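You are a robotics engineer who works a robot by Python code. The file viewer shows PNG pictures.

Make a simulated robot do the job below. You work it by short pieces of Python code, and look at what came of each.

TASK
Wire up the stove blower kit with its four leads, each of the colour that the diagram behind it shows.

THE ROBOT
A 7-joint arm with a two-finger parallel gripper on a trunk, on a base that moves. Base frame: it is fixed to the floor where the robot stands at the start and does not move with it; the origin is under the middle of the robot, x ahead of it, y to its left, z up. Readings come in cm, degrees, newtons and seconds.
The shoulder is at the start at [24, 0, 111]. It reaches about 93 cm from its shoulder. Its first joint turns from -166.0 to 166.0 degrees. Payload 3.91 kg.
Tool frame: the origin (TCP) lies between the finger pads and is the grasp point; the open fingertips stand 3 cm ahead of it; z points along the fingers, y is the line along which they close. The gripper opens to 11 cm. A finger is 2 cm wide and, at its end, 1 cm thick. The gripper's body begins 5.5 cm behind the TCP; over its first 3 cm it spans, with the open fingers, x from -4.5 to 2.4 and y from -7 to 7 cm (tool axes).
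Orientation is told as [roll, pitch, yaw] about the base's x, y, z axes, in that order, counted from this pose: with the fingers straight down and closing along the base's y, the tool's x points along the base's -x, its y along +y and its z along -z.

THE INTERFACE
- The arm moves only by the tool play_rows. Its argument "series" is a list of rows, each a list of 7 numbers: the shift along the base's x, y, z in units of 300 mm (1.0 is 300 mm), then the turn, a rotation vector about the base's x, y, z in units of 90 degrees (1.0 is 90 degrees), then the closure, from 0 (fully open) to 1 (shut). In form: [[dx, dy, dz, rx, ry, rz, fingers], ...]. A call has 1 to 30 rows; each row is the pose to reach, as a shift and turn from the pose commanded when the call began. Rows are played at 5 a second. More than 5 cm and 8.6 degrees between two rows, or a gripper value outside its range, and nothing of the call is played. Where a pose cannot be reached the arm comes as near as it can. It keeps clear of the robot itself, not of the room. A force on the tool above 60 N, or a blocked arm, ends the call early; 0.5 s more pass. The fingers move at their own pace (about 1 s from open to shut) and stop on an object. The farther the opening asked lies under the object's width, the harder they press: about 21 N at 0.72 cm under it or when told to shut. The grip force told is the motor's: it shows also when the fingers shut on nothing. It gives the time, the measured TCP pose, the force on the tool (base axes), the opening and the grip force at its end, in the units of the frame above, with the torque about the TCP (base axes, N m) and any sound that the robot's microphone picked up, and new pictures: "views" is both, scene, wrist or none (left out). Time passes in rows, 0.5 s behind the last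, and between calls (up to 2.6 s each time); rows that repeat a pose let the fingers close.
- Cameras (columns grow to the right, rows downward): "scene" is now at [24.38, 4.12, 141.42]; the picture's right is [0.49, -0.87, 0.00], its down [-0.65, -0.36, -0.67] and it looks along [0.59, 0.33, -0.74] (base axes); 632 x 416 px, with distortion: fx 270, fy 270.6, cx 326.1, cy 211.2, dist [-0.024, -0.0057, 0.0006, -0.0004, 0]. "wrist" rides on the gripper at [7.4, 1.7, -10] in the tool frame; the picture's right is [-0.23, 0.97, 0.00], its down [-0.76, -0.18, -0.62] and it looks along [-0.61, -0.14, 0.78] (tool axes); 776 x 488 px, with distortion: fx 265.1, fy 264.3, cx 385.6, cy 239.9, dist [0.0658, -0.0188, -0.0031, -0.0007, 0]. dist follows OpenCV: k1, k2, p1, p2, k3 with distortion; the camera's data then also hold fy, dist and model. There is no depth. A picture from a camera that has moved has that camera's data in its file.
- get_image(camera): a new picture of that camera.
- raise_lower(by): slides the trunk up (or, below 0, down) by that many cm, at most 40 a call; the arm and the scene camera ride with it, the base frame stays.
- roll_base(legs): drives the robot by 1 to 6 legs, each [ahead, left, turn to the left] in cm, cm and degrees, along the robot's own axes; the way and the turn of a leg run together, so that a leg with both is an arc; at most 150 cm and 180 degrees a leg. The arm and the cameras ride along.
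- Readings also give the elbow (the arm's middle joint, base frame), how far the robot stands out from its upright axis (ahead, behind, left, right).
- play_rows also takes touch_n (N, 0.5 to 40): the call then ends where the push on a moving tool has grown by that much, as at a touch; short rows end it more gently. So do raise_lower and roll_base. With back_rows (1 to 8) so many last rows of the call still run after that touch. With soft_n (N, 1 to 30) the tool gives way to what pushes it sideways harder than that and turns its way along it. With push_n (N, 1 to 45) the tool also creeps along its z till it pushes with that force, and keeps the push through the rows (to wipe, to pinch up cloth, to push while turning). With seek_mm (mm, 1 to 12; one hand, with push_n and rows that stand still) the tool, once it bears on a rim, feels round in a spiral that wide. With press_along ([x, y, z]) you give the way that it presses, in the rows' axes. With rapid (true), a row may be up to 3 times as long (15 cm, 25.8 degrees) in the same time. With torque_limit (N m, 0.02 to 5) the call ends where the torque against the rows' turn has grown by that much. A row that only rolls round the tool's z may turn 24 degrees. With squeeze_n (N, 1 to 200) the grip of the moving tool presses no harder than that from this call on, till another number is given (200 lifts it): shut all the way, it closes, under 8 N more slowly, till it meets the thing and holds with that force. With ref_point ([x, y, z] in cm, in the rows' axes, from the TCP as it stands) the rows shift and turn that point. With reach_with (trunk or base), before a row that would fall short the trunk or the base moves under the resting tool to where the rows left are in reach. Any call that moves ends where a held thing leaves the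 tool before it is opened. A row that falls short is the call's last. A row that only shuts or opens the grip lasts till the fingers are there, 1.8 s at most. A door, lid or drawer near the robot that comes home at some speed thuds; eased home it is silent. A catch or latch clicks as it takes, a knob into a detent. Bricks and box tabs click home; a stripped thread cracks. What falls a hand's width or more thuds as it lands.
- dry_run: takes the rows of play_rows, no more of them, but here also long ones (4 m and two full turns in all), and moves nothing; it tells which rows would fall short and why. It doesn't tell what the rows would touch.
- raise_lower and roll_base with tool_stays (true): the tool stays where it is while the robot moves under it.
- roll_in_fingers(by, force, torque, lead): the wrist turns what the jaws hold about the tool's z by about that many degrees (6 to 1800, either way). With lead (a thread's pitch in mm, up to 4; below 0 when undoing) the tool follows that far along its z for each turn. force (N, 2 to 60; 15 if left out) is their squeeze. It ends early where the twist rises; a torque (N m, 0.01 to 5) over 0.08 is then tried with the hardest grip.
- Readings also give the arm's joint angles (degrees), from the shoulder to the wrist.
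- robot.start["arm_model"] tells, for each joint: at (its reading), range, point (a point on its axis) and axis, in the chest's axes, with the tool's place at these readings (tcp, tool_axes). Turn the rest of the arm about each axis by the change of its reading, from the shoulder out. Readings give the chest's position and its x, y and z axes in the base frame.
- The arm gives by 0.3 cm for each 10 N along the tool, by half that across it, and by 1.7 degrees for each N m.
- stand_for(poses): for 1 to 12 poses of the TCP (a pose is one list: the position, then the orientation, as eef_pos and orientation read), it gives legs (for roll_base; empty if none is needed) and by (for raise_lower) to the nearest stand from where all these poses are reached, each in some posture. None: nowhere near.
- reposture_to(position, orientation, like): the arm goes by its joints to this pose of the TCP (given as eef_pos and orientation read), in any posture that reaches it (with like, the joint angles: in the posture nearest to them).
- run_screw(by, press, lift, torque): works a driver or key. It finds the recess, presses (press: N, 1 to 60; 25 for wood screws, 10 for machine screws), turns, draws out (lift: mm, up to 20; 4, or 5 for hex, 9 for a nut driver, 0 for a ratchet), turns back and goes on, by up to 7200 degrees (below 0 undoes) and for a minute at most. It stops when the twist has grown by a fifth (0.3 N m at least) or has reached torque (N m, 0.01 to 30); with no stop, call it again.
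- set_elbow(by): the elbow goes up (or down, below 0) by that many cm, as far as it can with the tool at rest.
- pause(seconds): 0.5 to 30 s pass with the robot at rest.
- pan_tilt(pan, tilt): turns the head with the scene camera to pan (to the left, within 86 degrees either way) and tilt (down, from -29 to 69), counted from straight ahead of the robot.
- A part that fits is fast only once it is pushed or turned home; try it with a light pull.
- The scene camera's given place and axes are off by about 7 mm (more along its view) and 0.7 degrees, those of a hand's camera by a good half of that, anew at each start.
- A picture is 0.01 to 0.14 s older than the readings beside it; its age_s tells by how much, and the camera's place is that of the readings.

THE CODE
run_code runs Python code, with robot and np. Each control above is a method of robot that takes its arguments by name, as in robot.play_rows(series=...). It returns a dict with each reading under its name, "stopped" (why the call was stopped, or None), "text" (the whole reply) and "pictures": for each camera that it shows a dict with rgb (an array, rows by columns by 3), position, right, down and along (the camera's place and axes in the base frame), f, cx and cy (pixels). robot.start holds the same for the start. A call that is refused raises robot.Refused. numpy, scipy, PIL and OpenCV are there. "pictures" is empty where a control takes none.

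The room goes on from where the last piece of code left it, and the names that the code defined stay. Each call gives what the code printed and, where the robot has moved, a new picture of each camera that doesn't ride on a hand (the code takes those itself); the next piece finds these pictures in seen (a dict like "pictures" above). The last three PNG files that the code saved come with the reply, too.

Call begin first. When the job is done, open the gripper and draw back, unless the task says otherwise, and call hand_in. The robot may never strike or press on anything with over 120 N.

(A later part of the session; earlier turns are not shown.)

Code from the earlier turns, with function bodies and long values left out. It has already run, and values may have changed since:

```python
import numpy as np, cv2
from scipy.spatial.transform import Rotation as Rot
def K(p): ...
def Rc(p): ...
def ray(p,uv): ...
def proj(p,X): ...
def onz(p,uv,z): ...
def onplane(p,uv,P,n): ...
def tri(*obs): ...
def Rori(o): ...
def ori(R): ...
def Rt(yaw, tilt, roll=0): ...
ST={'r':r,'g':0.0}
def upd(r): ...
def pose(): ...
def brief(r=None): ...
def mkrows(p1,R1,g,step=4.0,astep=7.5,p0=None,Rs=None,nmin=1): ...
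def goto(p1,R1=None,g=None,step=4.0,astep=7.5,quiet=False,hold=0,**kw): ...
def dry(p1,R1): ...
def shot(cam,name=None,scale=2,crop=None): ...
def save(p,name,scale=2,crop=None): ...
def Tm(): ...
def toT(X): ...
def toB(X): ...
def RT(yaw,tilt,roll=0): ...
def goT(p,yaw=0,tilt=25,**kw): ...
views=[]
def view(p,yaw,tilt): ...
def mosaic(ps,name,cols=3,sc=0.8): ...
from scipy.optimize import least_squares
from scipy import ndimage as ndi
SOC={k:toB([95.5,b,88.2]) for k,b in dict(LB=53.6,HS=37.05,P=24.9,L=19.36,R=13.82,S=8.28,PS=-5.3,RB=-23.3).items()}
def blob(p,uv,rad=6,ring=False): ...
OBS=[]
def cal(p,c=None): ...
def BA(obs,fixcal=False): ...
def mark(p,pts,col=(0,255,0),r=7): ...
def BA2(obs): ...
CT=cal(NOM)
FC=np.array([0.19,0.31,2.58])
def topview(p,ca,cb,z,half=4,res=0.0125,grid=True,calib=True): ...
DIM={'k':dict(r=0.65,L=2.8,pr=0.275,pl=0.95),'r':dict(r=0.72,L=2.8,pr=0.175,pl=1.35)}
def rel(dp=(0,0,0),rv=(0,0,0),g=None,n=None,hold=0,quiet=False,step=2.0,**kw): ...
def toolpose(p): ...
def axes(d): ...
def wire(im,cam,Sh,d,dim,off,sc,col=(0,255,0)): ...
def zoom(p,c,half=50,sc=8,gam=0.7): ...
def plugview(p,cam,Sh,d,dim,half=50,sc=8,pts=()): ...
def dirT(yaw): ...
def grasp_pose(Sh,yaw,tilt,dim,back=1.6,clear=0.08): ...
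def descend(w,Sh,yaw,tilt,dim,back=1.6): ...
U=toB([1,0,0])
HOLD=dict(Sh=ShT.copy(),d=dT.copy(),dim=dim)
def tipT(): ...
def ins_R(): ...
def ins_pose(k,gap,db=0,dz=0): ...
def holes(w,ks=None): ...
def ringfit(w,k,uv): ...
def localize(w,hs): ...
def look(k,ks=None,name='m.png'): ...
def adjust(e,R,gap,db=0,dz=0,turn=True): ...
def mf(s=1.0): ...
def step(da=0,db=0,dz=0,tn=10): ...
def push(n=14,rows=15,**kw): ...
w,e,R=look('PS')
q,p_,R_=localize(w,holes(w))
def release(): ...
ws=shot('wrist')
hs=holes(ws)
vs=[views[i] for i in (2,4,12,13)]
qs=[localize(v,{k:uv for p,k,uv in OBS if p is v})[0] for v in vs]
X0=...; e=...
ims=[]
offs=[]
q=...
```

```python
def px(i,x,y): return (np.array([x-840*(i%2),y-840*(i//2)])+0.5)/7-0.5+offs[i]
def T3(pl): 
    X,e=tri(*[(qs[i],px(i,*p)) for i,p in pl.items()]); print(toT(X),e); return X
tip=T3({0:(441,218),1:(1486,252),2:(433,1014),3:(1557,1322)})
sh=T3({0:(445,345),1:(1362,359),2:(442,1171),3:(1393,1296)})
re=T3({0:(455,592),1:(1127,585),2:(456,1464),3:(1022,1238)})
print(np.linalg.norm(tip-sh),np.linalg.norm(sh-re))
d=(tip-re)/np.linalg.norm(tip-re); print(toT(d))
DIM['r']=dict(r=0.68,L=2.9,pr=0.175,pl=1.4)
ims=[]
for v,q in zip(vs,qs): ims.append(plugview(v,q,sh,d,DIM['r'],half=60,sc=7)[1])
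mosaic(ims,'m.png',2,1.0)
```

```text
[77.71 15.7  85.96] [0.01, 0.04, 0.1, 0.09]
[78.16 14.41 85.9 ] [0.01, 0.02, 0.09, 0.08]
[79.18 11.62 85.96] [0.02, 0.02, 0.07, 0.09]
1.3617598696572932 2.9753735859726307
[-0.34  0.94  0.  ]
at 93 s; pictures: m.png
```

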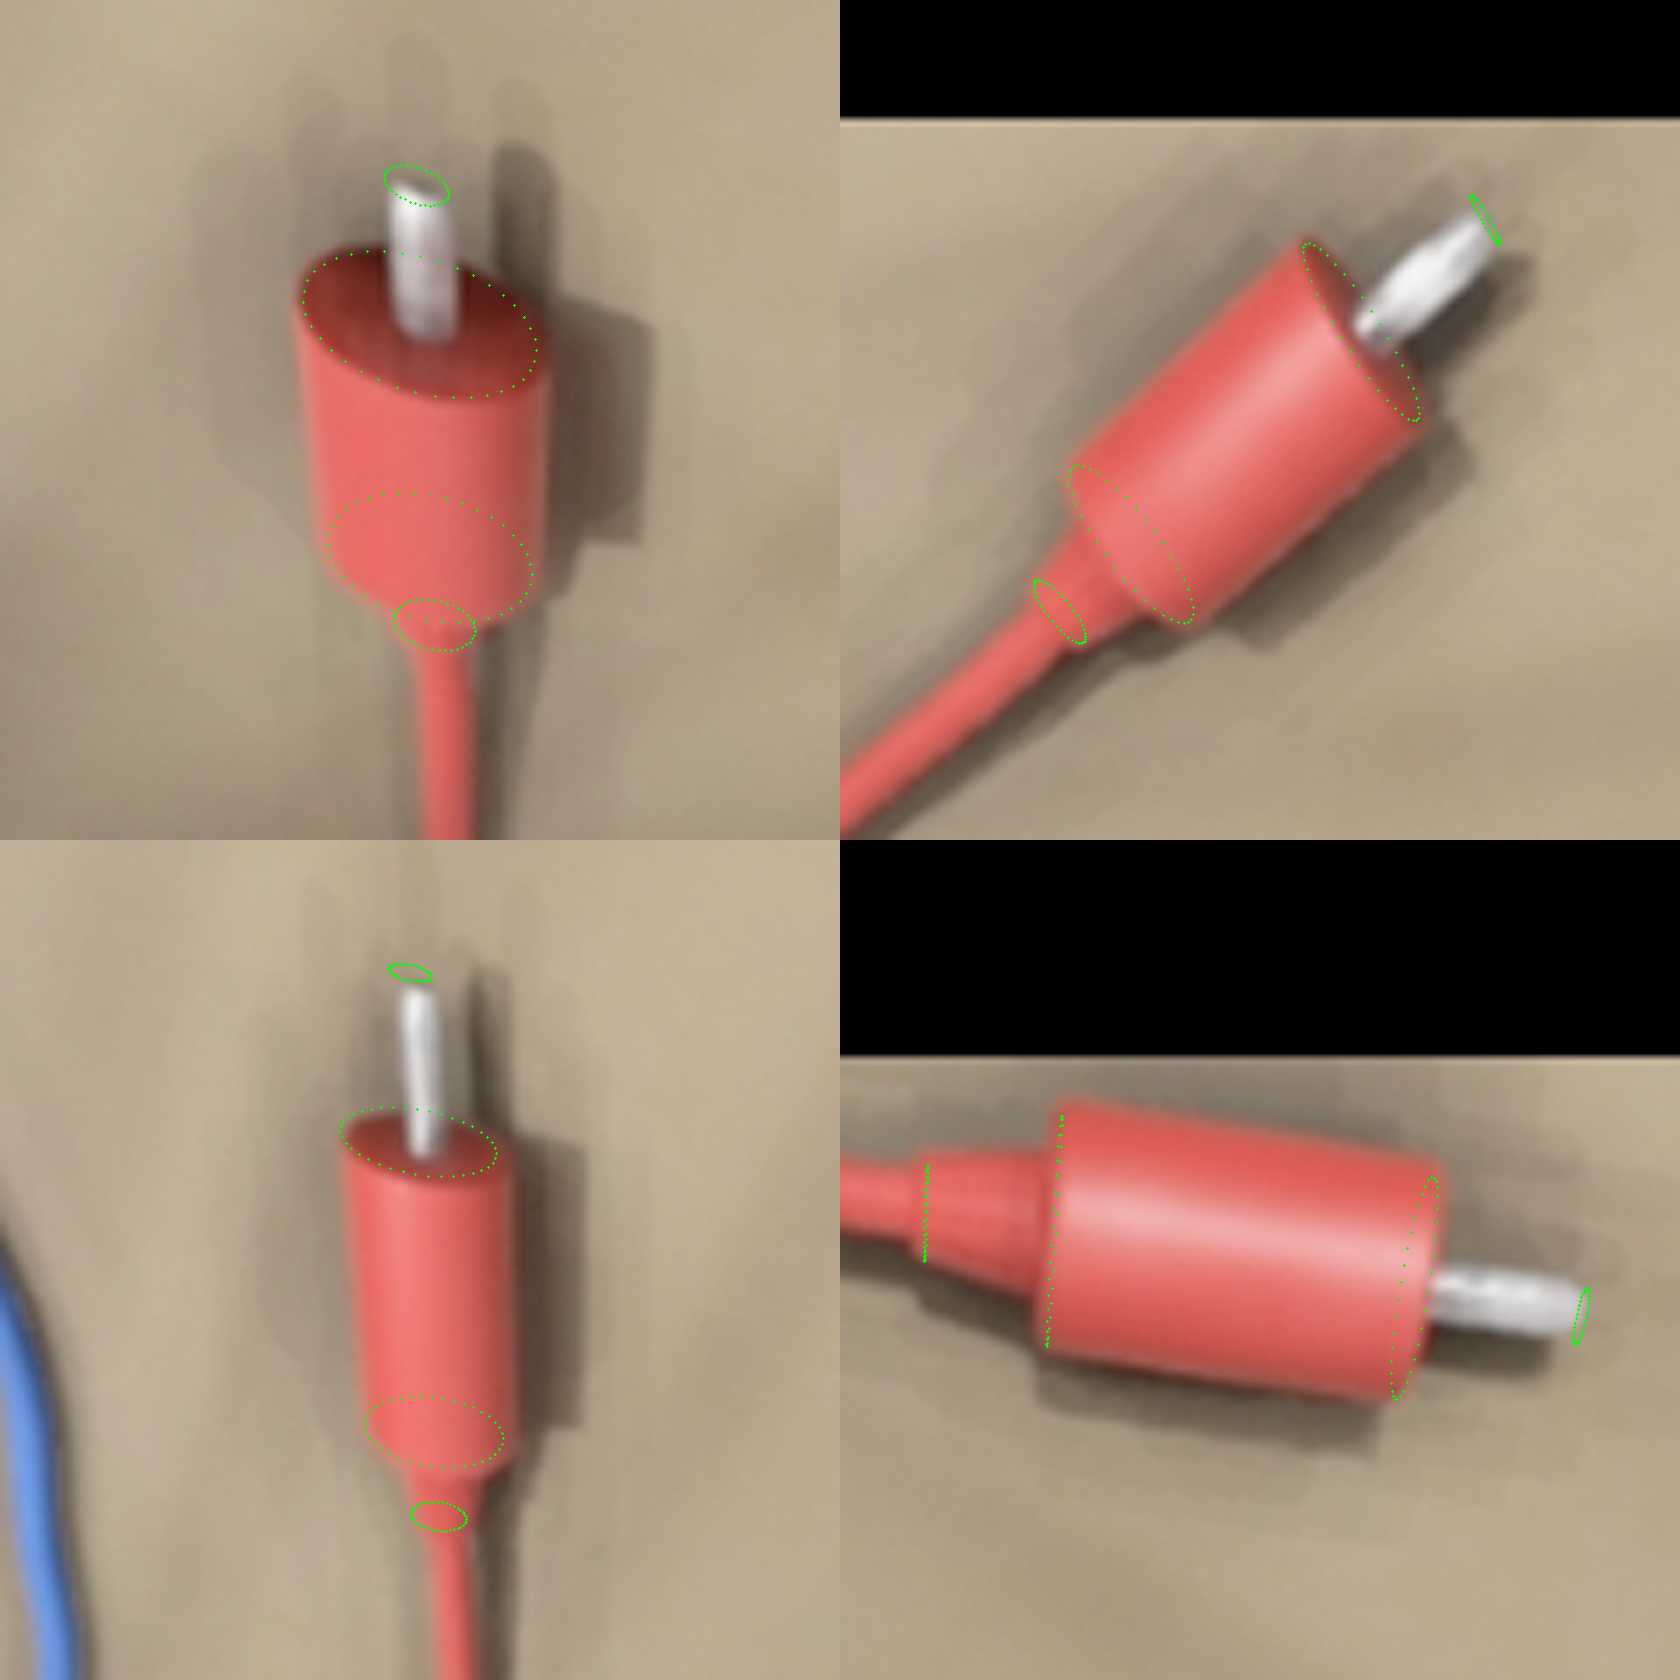

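```python
ZT=85.24
DIM['r']=dict(r=0.70,L=3.0,pr=0.175,pl=1.38); DIM['k']=dict(r=0.70,L=3.0,pr=0.275,pl=0.92)
r1=dict(Sh=sh.copy(),yaw=110.0)
goT([80,-2,104],0,10,quiet=True)
r=goT([66,14,113],0,20,hold=1)
q=r['joint angles']; like=[q[0],q[1],q[2],q[3],q[4]+180,-q[5],q[6]+180]; print(like)
try:
    r=upd(robot.reposture_to(position=r['eef_pos'],orientation=r['orientation'],like=like)); brief(r)
except robot.Refused as e: print('refused',e)
```

```text
t 95.8 pos [61.77, 27.62, 113.14] ori [0.2, -20.1, 11.7] F [-0.1, -0.1, -0.5] T [0.03, -0.02, 0.0] w 3.07 0.1 
   q [76.4, 99.0, -55.4, 141.6, -76.0, 96.5, -110.0] elb [49.16, -7.93, 122.27]  
   > joints allow a turn about the tool's z of: [130.0, -60.0]
   T: [ 66.22  13.92 113.14]
[76.4, 99.0, -55.4, 141.6, 104.0, -96.5, 70.0]
t 101.9 pos [61.76, 27.63, 113.15] ori [0.1, -19.8, 12.0] F [0.9, -0.4, -1.2] T [-0.06, 0.0, 0.03] w 3.07 0.1 
   q [75.4, 97.8, -55.1, 141.4, 103.7, -98.2, 70.3] elb [49.84, -8.24, 121.63]
at 102 s; pictures: scene
```

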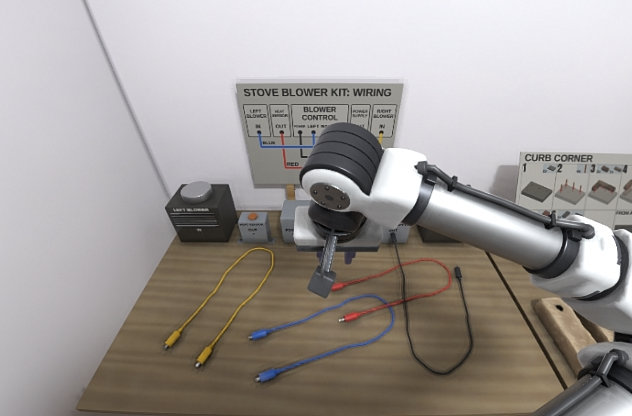

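```python
def hover(Sh,yaw,tilt,dim,h=2.2,g=0.68,back=1.6):
    P,R=grasp_pose(Sh,yaw,tilt,dim,back)
    goto(P+[0,0,8],R,g=g,quiet=True)
    goto(P+[0,0,h],R,step=1.5,hold=3,touch_n=5)
    w=shot('wrist'); show(w,Sh,yaw,dim); return w
def show(w,Sh,yaw,dim,name='m.png'):
    c=toT(Sh-1.5*dirT(yaw))
    mosaic([topview(w,round(c[0]),round(c[1]),ZT+dim['r'],half=4,res=0.01)]+list(plugview(w,cal(w),Sh,dirT(yaw),dim)),name,3,0.8)
Sh=r1['Sh']; Sh[2]=ZT+0.7; yaw=110; tilt=18; dim=DIM['r']
goT([75,12,104],55,15,quiet=True)
w=hover(Sh,yaw,tilt,dim)
```

```text
t 109.1 pos [74.71, 28.98, 90.37] ori [-0.3, -17.9, 122.0] F [0.1, -0.8, 0.3] T [0.0, -0.04, 0.0] w 3.46 0.0 
   q [65.5, 70.7, -82.6, 108.8, 90.3, -95.6, -65.8] elb [54.1, -2.95, 102.83]  
   > mean force: [0.27, -0.11, -0.3]
   > joints allow a turn about the tool's z of: [240.0, -100.0]
at 109 s; pictures: scene, m.png
```

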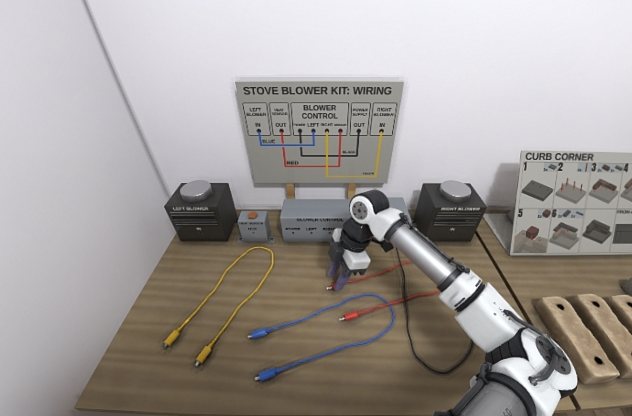

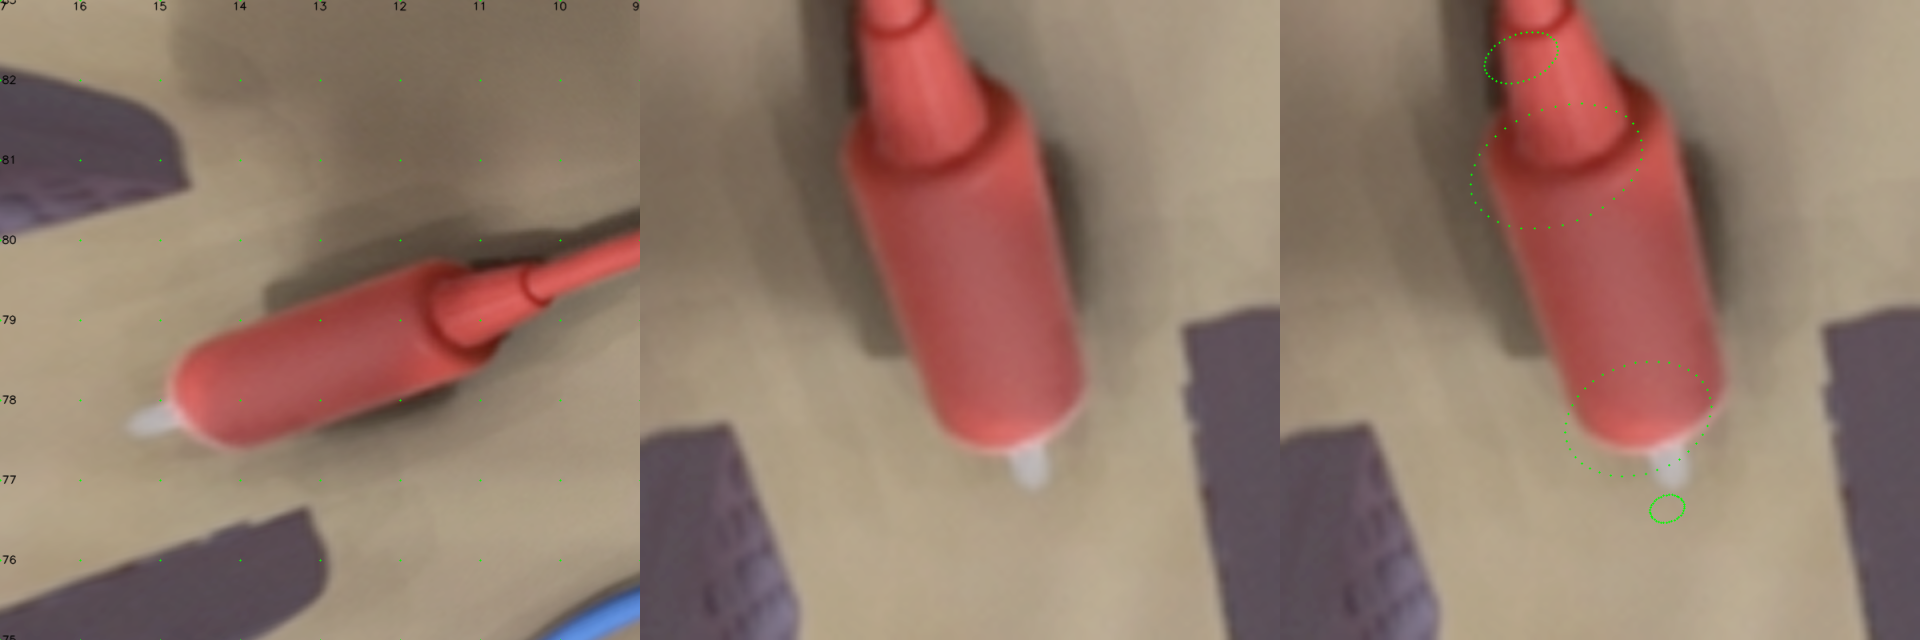

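```python
def feat(rgb,col):
    f=cv2.GaussianBlur(rgb.astype('f4'),(0,0),0.6); s=f.sum(2)+15
    if col=='r': return (f[...,0]-f[...,1])/s
    if col=='b': return (f[...,2]-f[...,0])/s
    if col=='y': return (f[...,0]*.5+f[...,1]*.5-f[...,2])/s
    if col=='k': return (f[...,2]-f[...,0])/s
def outline(cam,Sh,d,dim):
    d,e1,e2=axes(np.array(d,float)); v=cam['position']-Sh; v=v-d*(v@d); D=np.linalg.norm(v); v/=D; s=np.cross(d,v); r=dim['r']
    al=np.arccos(r/D); P=[];N=[]
    for sg in(1,-1):
        n=v*np.cos(al)+sg*s*np.sin(al)
        for t in np.linspace(0.15,dim['L']-0.3,12): P.append(Sh-d*t+r*n); N.append(d)
    for a in np.r_[np.linspace(-1.2,-0.35,6),np.linspace(0.35,1.2,6)]:
        P.append(Sh+r*(v*np.cos(a)+s*np.sin(a))); N.append(-v*np.sin(a)+s*np.cos(a))
    P=np.array(P);N=np.array(N); uv=proj(cam,P); t=proj(cam,P+0.01*N)-uv; n=np.c_[t[:,1],-t[:,0]]; n/=np.linalg.norm(n,axis=1)[:,None]
    c=proj(cam,Sh-d*dim['L']/2)[0]; n*=np.sign(((uv-c)*n).sum(1))[:,None]
    return uv,n
def fitplug(w,Sh,yaw,dim,col,cam=None,freez=False):
    cam=cam or cal(w); F=feat(w['rgb'],col); x=np.r_[Sh[:2],yaw,Sh[2]]
    mk=lambda x: outline(cam,np.array([x[0],x[1],x[3] if freez else Sh[2]]),dirT(x[2]),dim)
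    for rng in (9,6,4,3,2.5):
        uv,n=mk(x); ts=np.arange(-rng,rng+.01,0.2); pts=uv[:,None]+ts[None,:,None]*n[:,None]
        g=ndi.map_coordinates(F,[pts[...,1],pts[...,0]],order=1); gr=-np.gradient(ndi.gaussian_filter1d(g,3,axis=1),axis=1)
        tg=uv+ts[gr.argmax(1)][:,None]*n; x0=x.copy()
        s=least_squares(lambda x: np.r_[((mk(x)[0]-tg)*n).sum(1),0.01*(x-x0)],x,loss='soft_l1',f_scale=0.5); x=s.x
    S=np.array([x[0],x[1],x[3] if freez else Sh[2]]); print('fit',toT(S),'yaw',round(x[2],1),'rms',round(s.fun.std(),2),'bias',round(s.fun[:24].mean(),2))
    return S,x[2]
def descend(w,Sh,yaw,tilt,dim,back=1.6):
    P,R=grasp_pose(Sh,yaw,tilt,dim,back); p,Rw=toolpose(w)
    rv=Rot.from_matrix(R@Rw.T).as_rotvec(degrees=True)
    d=P+[0,0,0.55]-p; print('shift',d,'turn',rv)
    r=rel(d,rv,step=0.7,hold=1,quiet=True,touch_n=4)
    if not r['stopped']: r=rel([0,0,-1.0],n=12,touch_n=2.5,quiet=True)
    upd(robot.pause(seconds=0.5))
    w=shot('wrist'); p2,R2=toolpose(w); print('tool',toT(p2),'reading',toT(w['tcp']),'wanted',toT(P))
    return w
r=upd(robot.set_elbow(by=7)); brief(r)
w=shot('wrist')
fitplug(w,Sh,yaw,dim,'r',freez=True)
Sh,yaw=fitplug(w,Sh,yaw,dim,'r')
w=descend(w,Sh,yaw,tilt,dim)
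fitplug(w,Sh,yaw,dim,'r',freez=True)
Sh,yaw=fitplug(w,Sh,yaw,dim,'r'); show(w,Sh,yaw,dim)
```

```text
t 110.0 pos [74.73, 28.94, 90.38] ori [-0.2, -17.8, 122.6] F [-0.5, -0.1, 0.6] T [0.0, 0.01, -0.02] w 3.46 0.0 
   q [66.1, 82.5, -91.5, 108.6, 98.7, -83.7, -67.4] elb [54.92, -4.1, 109.55]  
fit [78.3  13.32 86.42] yaw 108.8 rms 0.54 bias -0.06
fit [78.18 13.86 85.94] yaw 108.9 rms 0.52 bias -0.52
shift [ 0.11 -0.53 -1.63] turn [-0.04  0.27 -1.31]
t 113.8 pos [74.88, 28.47, 88.14] ori [-0.2, -17.9, 121.0] F [0.0, 0.4, -0.9] T [-0.02, 0.01, 0.02] w 3.45 0.0 
   q [66.7, 80.4, -93.2, 107.7, 96.4, -82.6, -67.6] elb [54.13, -4.24, 108.38] STOP: stopped in row 10: the force on the tool changed by as much as was asked; the commanded pose now lies on the row's line, as far along as the tool got
   > joints allow a turn about the tool's z of: [260.0, -100.0]
   > stopped in row 10: the force on the tool changed by as much as was asked; the commanded pose now lies on the row's line, as far along as the tool got
tool [79.36 12.05 88.1 ] reading [79.21 11.98 88.14] wanted [79.16 11.96 88.13]
fit [78.33 13.33 86.29] yaw 108.3 rms 0.47 bias 0.0
fit [78.21 13.85 85.94] yaw 109.7 rms 0.52 bias -0.14
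at 114 s; pictures: scene, m.png
```

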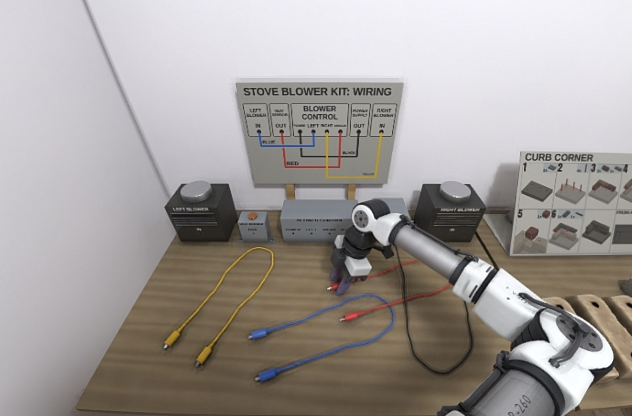

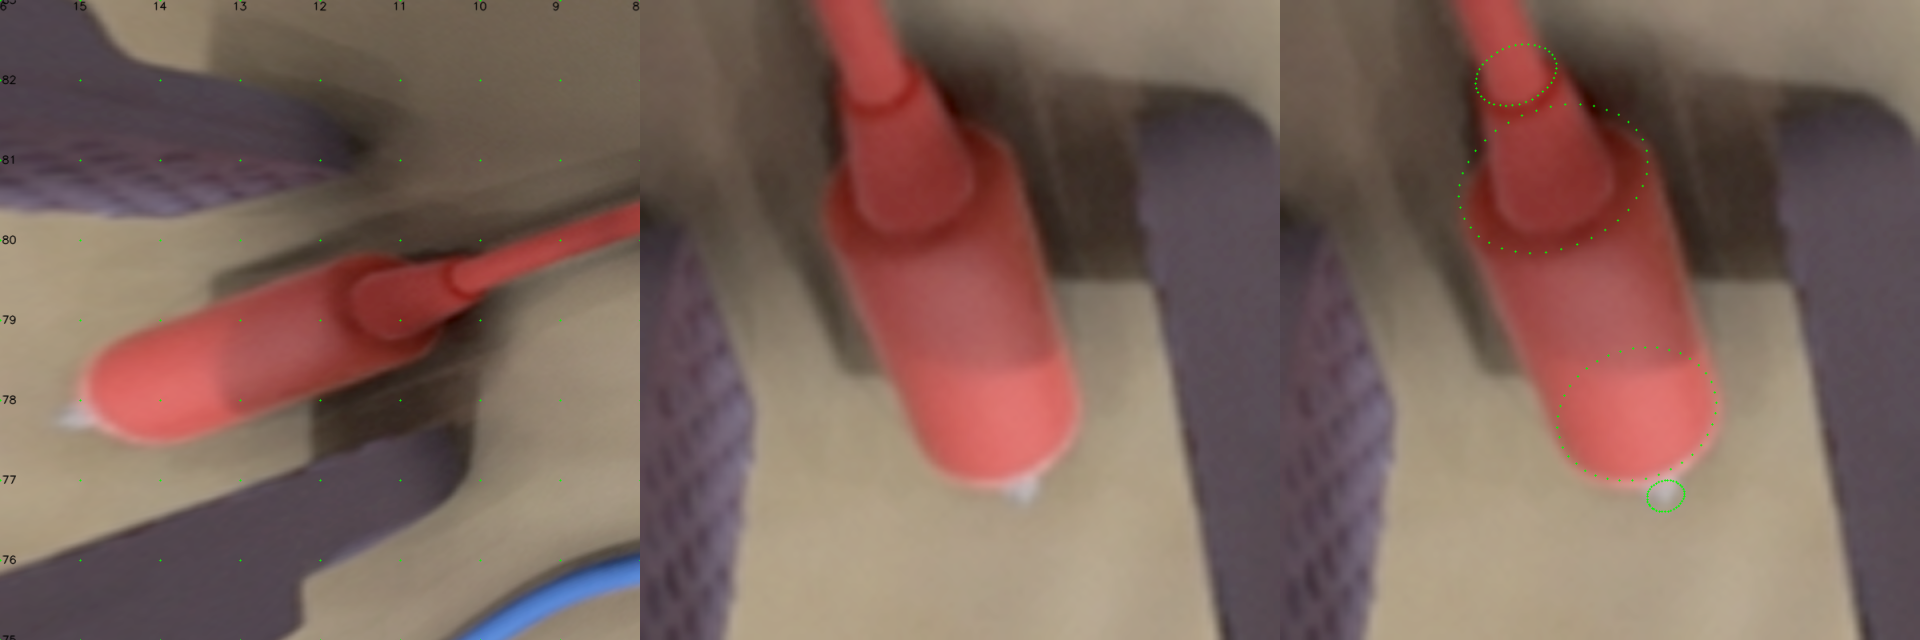

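```python
def grab(w,Sh,yaw,dim,lift=4.0):
    p,Rw=toolpose(w); ShT=Rw.T@(Sh-p); dT=Rw.T@dirT(yaw); print('in tool',ShT,dT)
    ShT[1]=FC[1]; dT[1]=0; dT/=np.linalg.norm(dT)
    HOLD.update(Sh=ShT,d=dT,dim=dim)
    rel(g=0.84,n=1,hold=1,quiet=True)
    r=rel(g=1.0,n=1,hold=4); wg=shot('wrist')
    r=rel([0,0,lift],step=0.8,hold=2); wl=shot('wrist')
    mosaic(list(plugview(wg,CT,ShT,dT,dim))+list(plugview(wl,CT,ShT,dT,dim)),'m.png',2,0.8)
    return wg,wl
Sh=Sh+0.1*dirT(yaw)
wg,wl=grab(w,Sh,yaw,dim)
```

```text
in tool [-1.41  0.51  2.73] [-0.95  0.01  0.31]
t 116.9 pos [74.89, 28.47, 88.14] ori [-0.2, -17.9, 121.0] F [0.6, 0.3, 0.0] T [-0.01, 0.0, -0.01] w 1.38 21.1 
   q [66.7, 80.4, -93.2, 107.7, 96.4, -82.6, -67.6] elb [54.13, -4.24, 108.38]  
   > mean force: [-0.08, -0.29, -0.09]
   > joints allow a turn about the tool's z of: [260.0, -100.0]
t 118.4 pos [74.79, 28.51, 92.12] ori [-0.3, -17.9, 121.0] F [0.4, 0.5, -0.9] T [0.02, 0.01, -0.01] w 1.38 21.3 
   q [66.5, 82.7, -89.0, 108.7, 99.7, -85.7, -66.1] elb [54.84, -4.48, 109.86]  
   > mean force: [0.23, -0.87, 0.35]
   > joints allow a turn about the tool's z of: [260.0, -100.0]
at 118 s; pictures: scene, m.png
```

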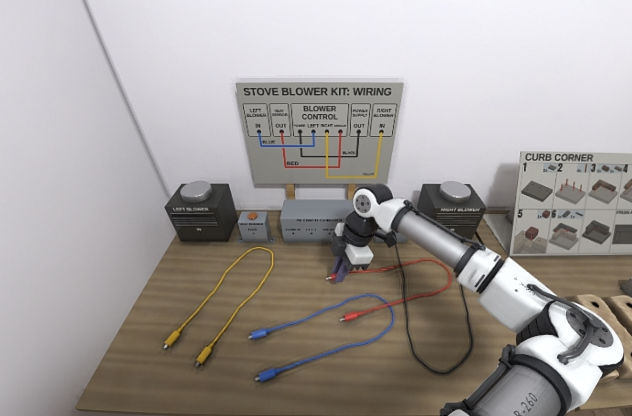

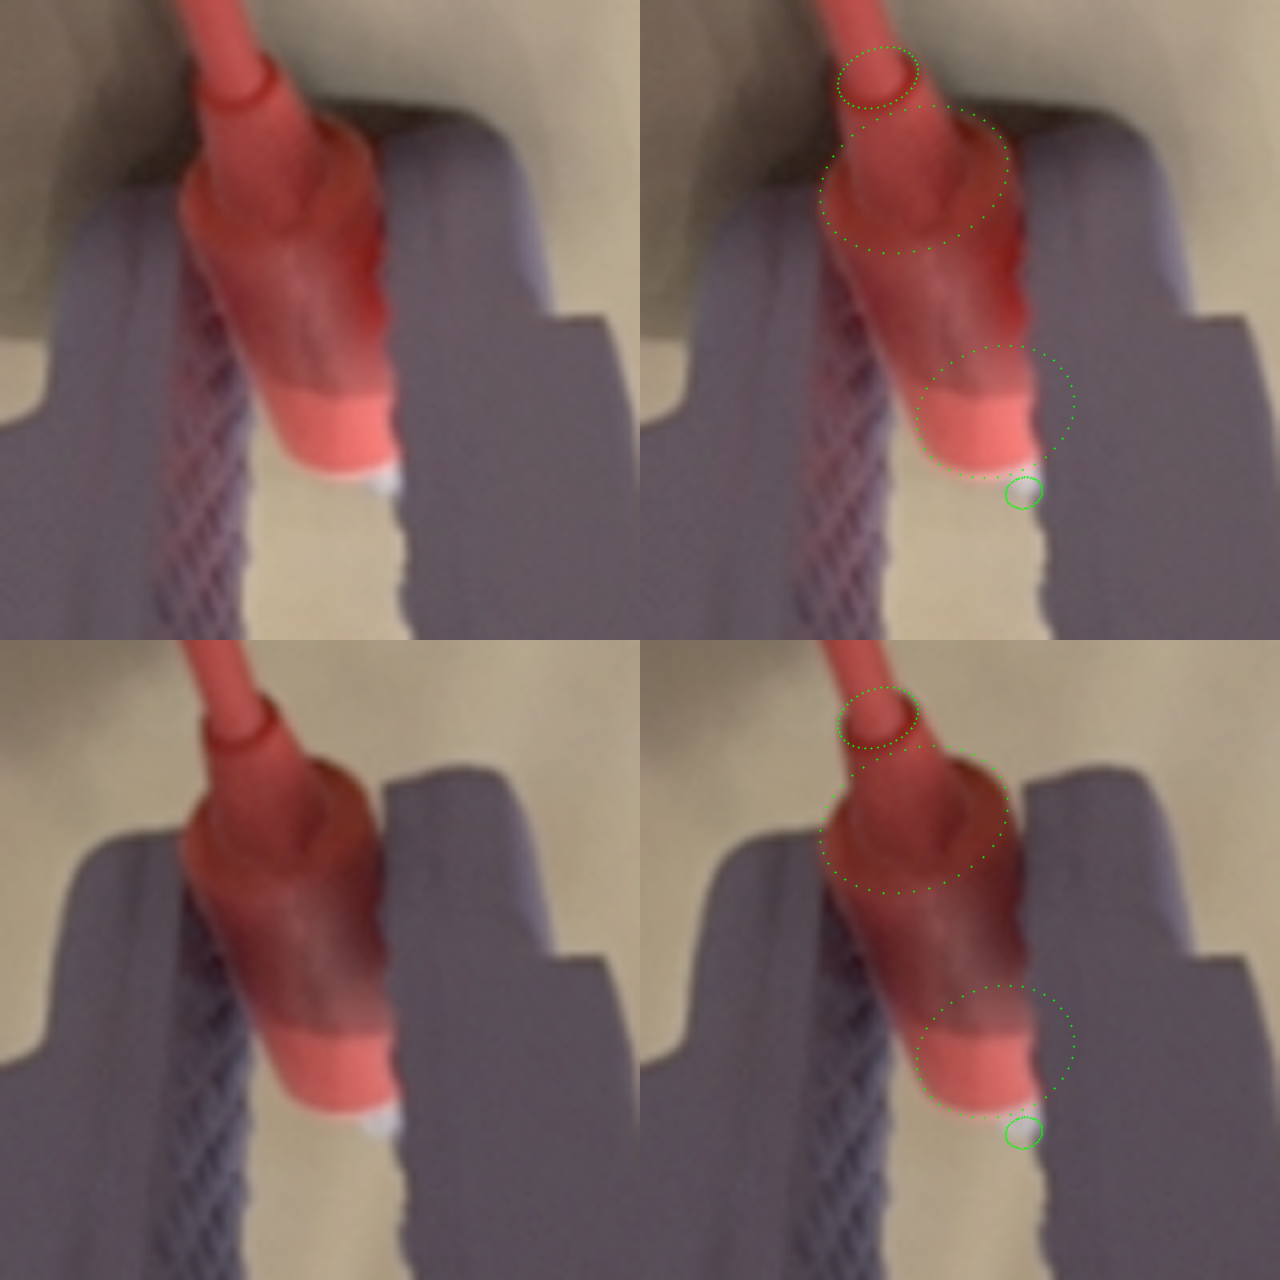

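```python
P,R=ins_pose('S',3.0,0.6,-0.3); print(toT(P),ori(R))
goT([82,10,95],55,18,step=2,astep=6,quiet=True)
goto(P+toB([-2,0,2]),R,step=2,astep=6,quiet=True)
goto(P,R,step=1.0,astep=4,hold=3)
w,e,R=look('S',name='m0.png')
adjust(e,R,1.2,0.55,-0.2)
w,e,R=look('S')
```

```text
[88.25  9.69 90.95] [  0.   -18.    12.22]
t 124.3 pos [84.42, 28.02, 90.95] ori [0.0, -18.1, 11.8] F [0.0, 0.2, 0.0] T [0.02, -0.01, -0.04] w 1.38 21.0 
   q [61.9, 84.9, -92.7, 107.8, 70.8, -76.9, 49.2] elb [56.69, -2.41, 111.41]  
   > mean force: [0.14, 0.35, -0.12]
   > joints allow a turn about the tool's z of: [150.0, -220.0]
holes ['P', 'L', 'R'] corr [ 0.08 -0.05  0.03  0.01  0.   -0.01] res [-0.05 -0.    0.05  0.    0.04 -0.02]
tip-socket (a,b,z) [-2.92  0.36 -0.4 ] plug yaw,pitch [-0.24 -0.02]
holes ['P', 'L', 'R', 'S'] corr [-0.11 -0.07  0.03  0.01 -0.01 -0.04] res [ 0.04 -0.09 -0.07  0.02 -0.07  0.06  0.07  0.  ]
tip-socket (a,b,z) [-1.14  0.59 -0.07] plug yaw,pitch [-0.3   0.04]
at 126 s; pictures: scene, m0.png, m.png
```

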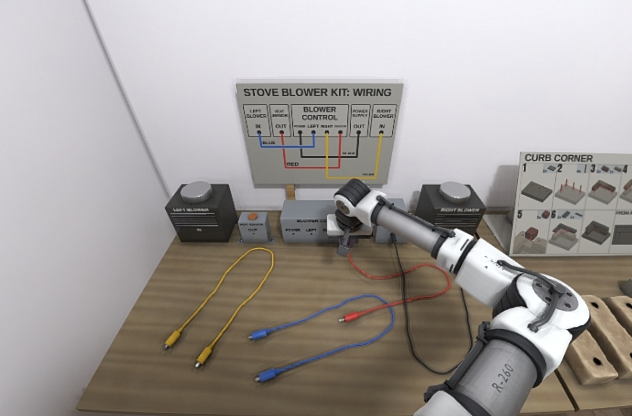

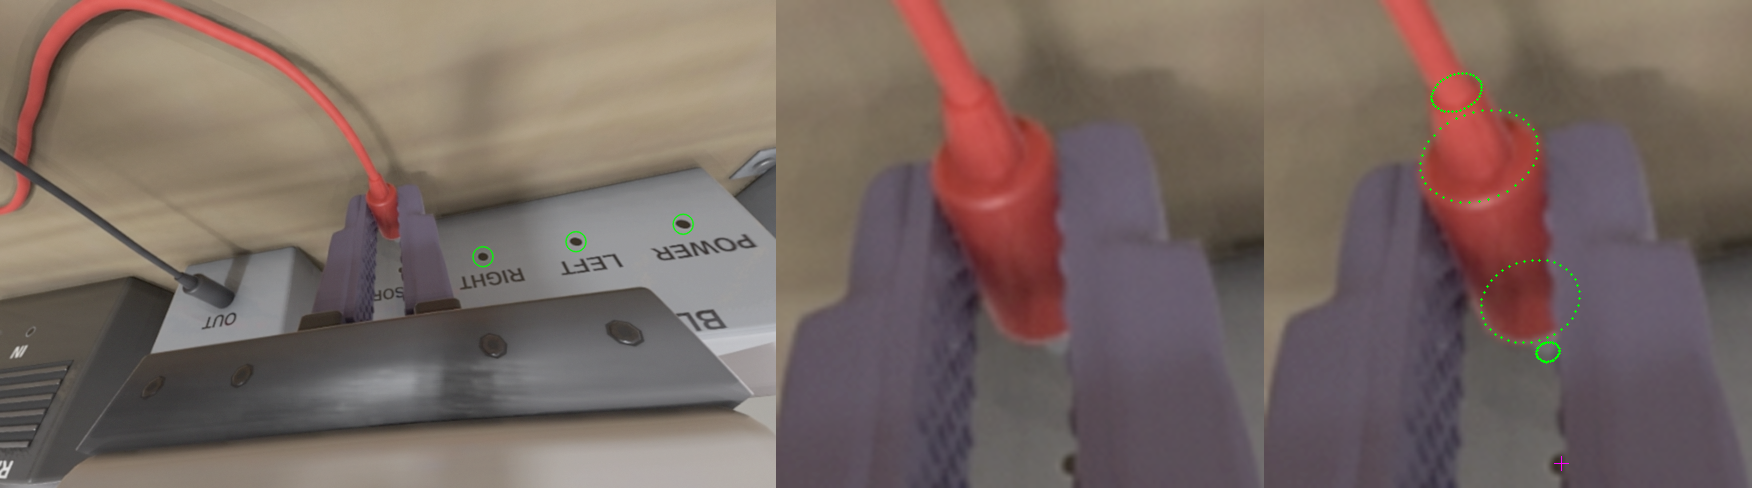

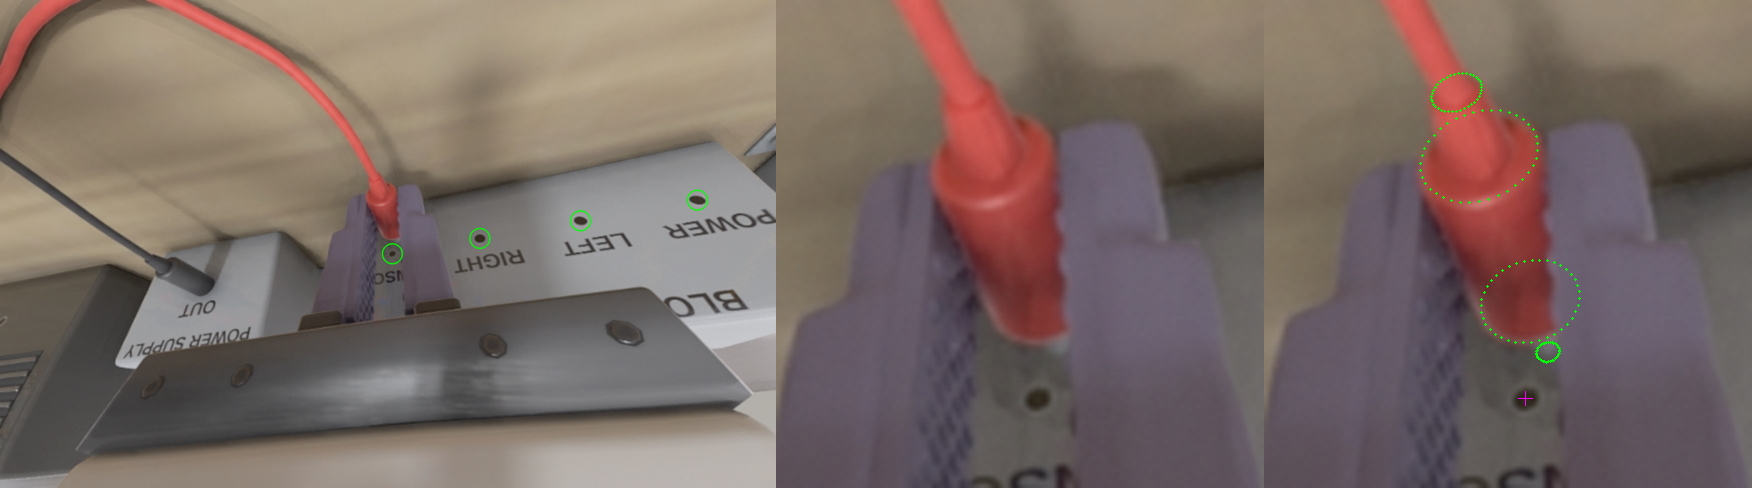

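```python
adjust(e,R,0.5,0,0.05)
w,e,R=look('S',ks=['P','L','R'],name='m0.png')
if np.hypot(e[1],e[2]-0.05)>0.1:
    adjust(e,R,0.3,0,0.05,turn=False); w,e,R=look('S',ks=['P','L','R'],name='m0.png')
r=rel(U*1.6,n=16,touch_n=5)
print(mf(0.6))
w,e,R=look('S',ks=['P','L','R'])
```

```text
holes ['P', 'L', 'R'] corr [ 0.04 -0.02  0.    0.    0.01 -0.02] res [ 0.01 -0.05 -0.05 -0.    0.07  0.05]
tip-socket (a,b,z) [-0.58 -0.02  0.14] plug yaw,pitch [-0.37 -0.02]
t 129.2 pos [87.22, 28.26, 91.29] ori [0.0, -18.1, 11.9] F [-0.4, 0.4, 0.7] T [-0.03, 0.01, -0.02] w 1.38 21.4 
   q [58.6, 85.5, -92.0, 101.5, 72.4, -76.2, 46.0] elb [58.49, -0.76, 111.7] STOP: stopped in row 10: the force on the tool changed by as much as was asked; the commanded pose now lies on the row's line, as far along as the tool got
   > joints allow a turn about the tool's z of: [160.0, -220.0]
   > stopped in row 10: the force on the tool changed by as much as was asked; the commanded pose now lies on the row's line, as far along as the tool got
[0.09 0.18 0.19]
holes ['P', 'L', 'R'] corr [ 0.08 -0.02 -0.    0.    0.01  0.  ] res [-0.03  0.02  0.04 -0.01  0.02 -0.01]
tip-socket (a,b,z) [0.02 0.04 0.04] plug yaw,pitch [-0.22 -0.06]
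at 130 s; pictures: scene, m0.png, m.png
```

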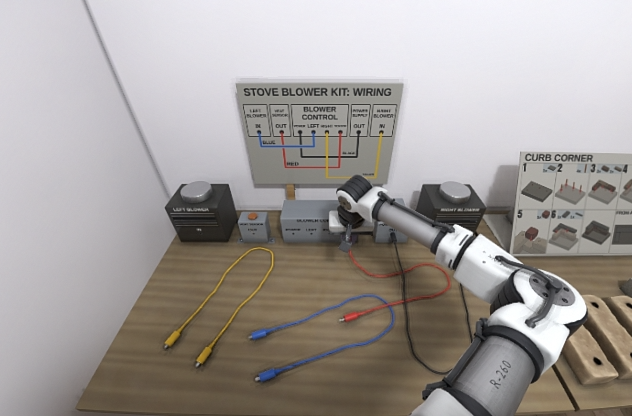

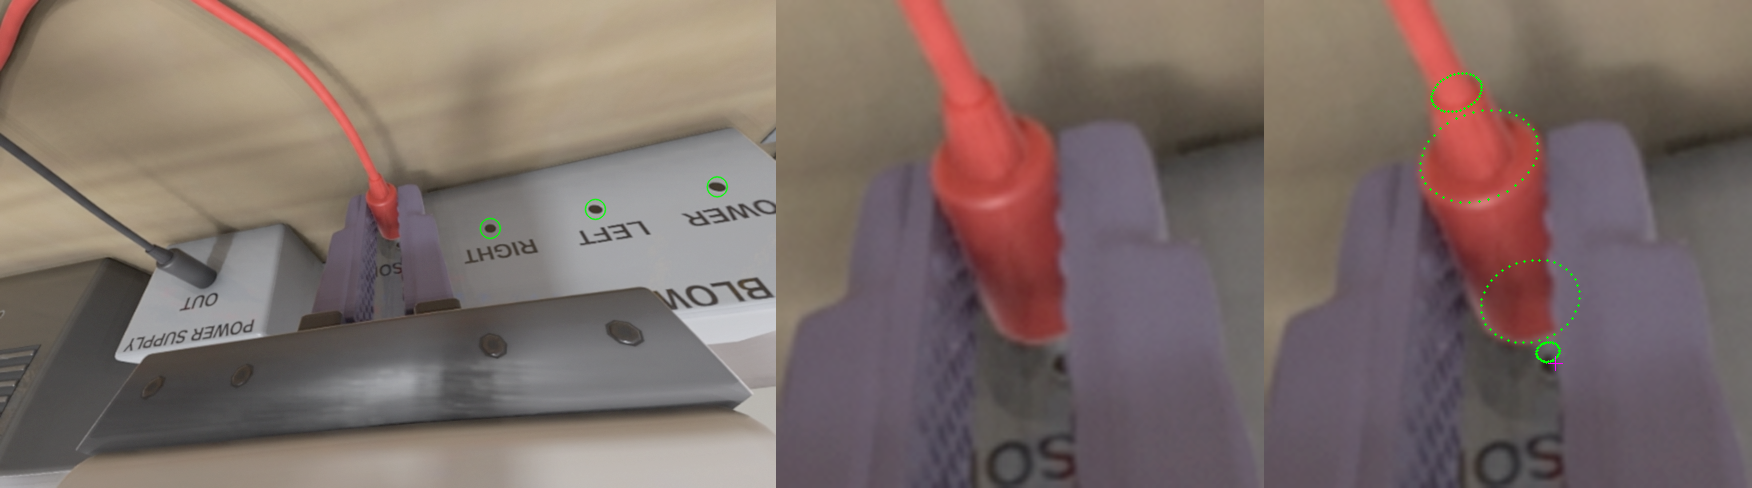

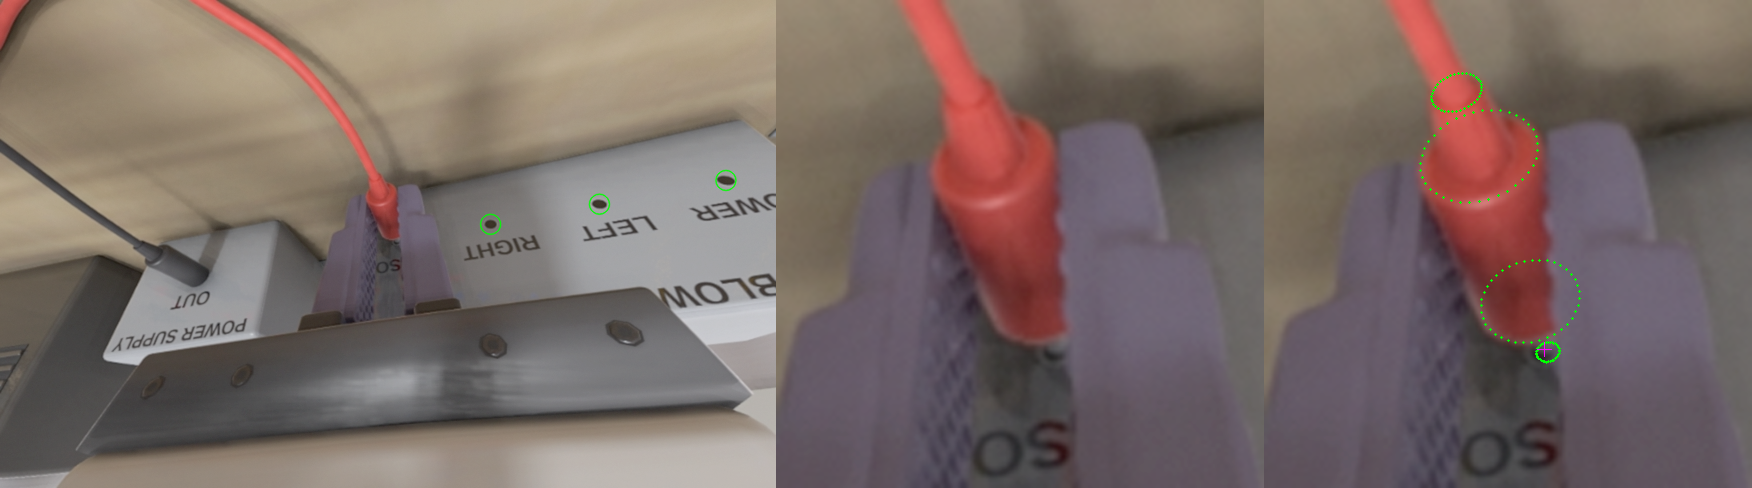

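```python
r=push(14,rows=10,seek_mm=2.5)
w,e,R=look('S',ks=['P','L','R'])
```

```text
t 134.0 pos [88.51, 28.56, 91.62] ori [-0.2, -15.1, 11.9] F [-0.7, -0.8, 0.8] T [0.04, -0.08, 0.0] w 1.38 20.6 
   q [55.7, 85.7, -91.0, 96.6, 75.2, -78.6, 43.4] elb [59.06, 0.38, 112.1] STOP: stopped in row 10: it sank and bears again, or is held from two sides; the commanded pose is now the measured one
   > mean force: [-5.51, -1.51, 1.58]
   > joints allow a turn about the tool's z of: [150.0, -210.0]
   > the tool went since the first touch: [0.81, 0.19, 0.16]
   > stopped in row 10: it sank and bears again, or is held from two sides; the commanded pose is now the measured one
F [-5.7  -0.31  1.58] pos [92.55  9.18 91.62]
holes ['P', 'L', 'R'] corr [-0.03 -0.11  0.01  0.02 -0.01 -0.  ] res [-0.02  0.01  0.03 -0.   -0.03 -0.05]
tip-socket (a,b,z) [1.1  0.03 0.11] plug yaw,pitch [-0.29 -2.9 ]
at 134 s; pictures: scene, m.png
```

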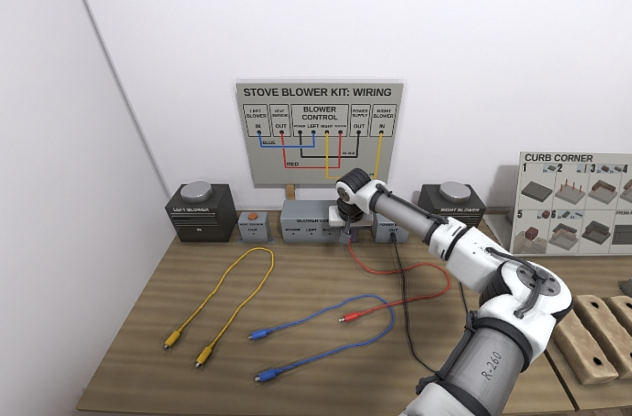

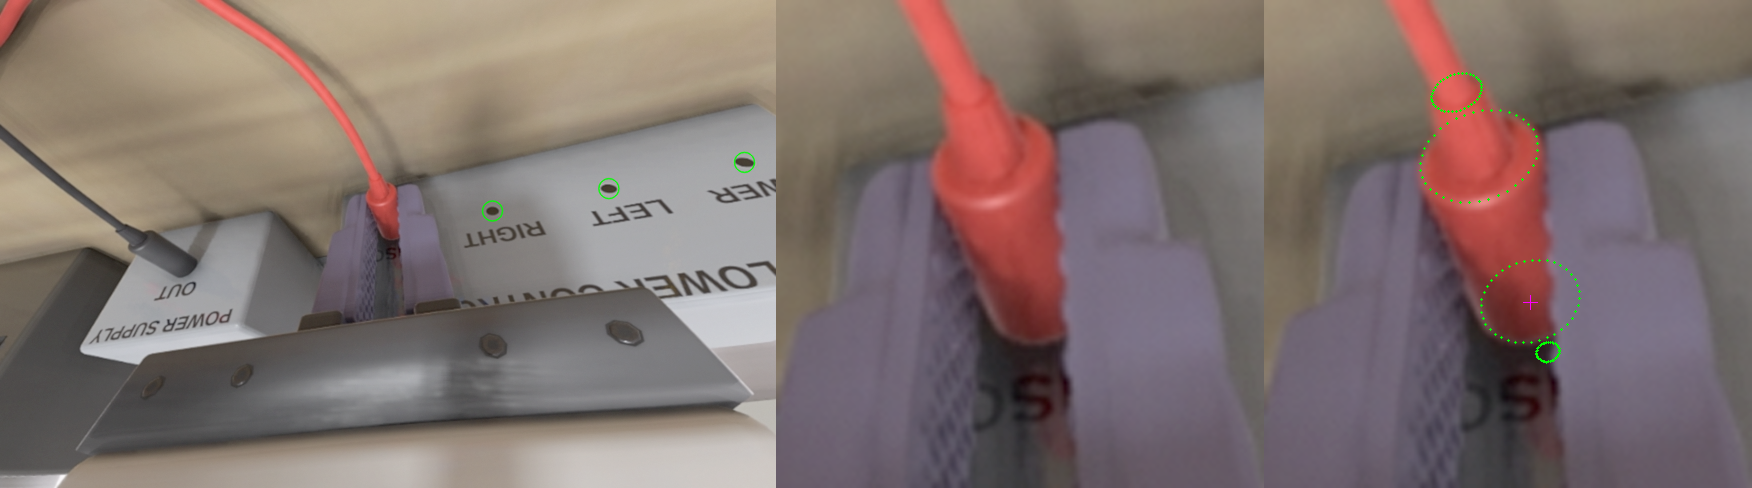

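```python
def straighten(R,frac=1.0):
    rv=frac*Rot.from_matrix(ins_R()@R.T).as_rotvec(degrees=True); ref=R@(HOLD['Sh']+0.5*HOLD['d'])
    return rel([0,0,0],rv,n=5,hold=3,ref_point=[float(x) for x in ref],touch_n=12)
straighten(R)
w,e,R=look('S',ks=['P','L','R'],name='m0.png')
r=push(15,rows=15)
w,e,R=look('S',ks=['P','L','R'])
```

```text
t 135.7 pos [88.54, 28.54, 91.37] ori [-0.1, -17.6, 12.0] F [-2.0, -0.4, 0.1] T [-0.05, 0.05, -0.03] w 1.38 21.4 
   q [57.0, 85.2, -91.2, 98.7, 72.9, -76.9, 44.5] elb [58.75, -0.11, 111.67]  
   > mean force: [-2.17, -1.07, -0.08]
   > joints allow a turn about the tool's z of: [160.0, -220.0]
holes ['P', 'L', 'R'] corr [ 0.   -0.03  0.01 -0.   -0.   -0.04] res [-0.03 -0.08  0.01 -0.01  0.02  0.09]
tip-socket (a,b,z) [1.1  0.03 0.11] plug yaw,pitch [-0.27 -0.59]
t 138.9 pos [88.6, 28.58, 91.53] ori [-0.1, -16.8, 12.0] F [-12.9, -3.0, -0.8] T [-0.04, 0.26, 0.02] w 1.38 21.0 
   q [56.3, 85.1, -91.0, 97.5, 73.4, -77.5, 43.9] elb [59.0, -0.08, 111.55]  
   > mean force: [-12.25, -2.99, 0.43]
   > joints allow a turn about the tool's z of: [160.0, -210.0]
   > heard: snap
F [-12.61  -0.33   0.43] pos [92.64  9.18 91.53]
holes ['P', 'L', 'R'] corr [ 0.03 -0.19 -0.02  0.03  0.01 -0.03] res [-0.01 -0.04 -0.02 -0.04  0.04  0.02]
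tip-socket (a,b,z) [1.27 0.02 0.13] plug yaw,pitch [-0.32 -1.18]
at 139 s; pictures: scene, m0.png, m.png
```

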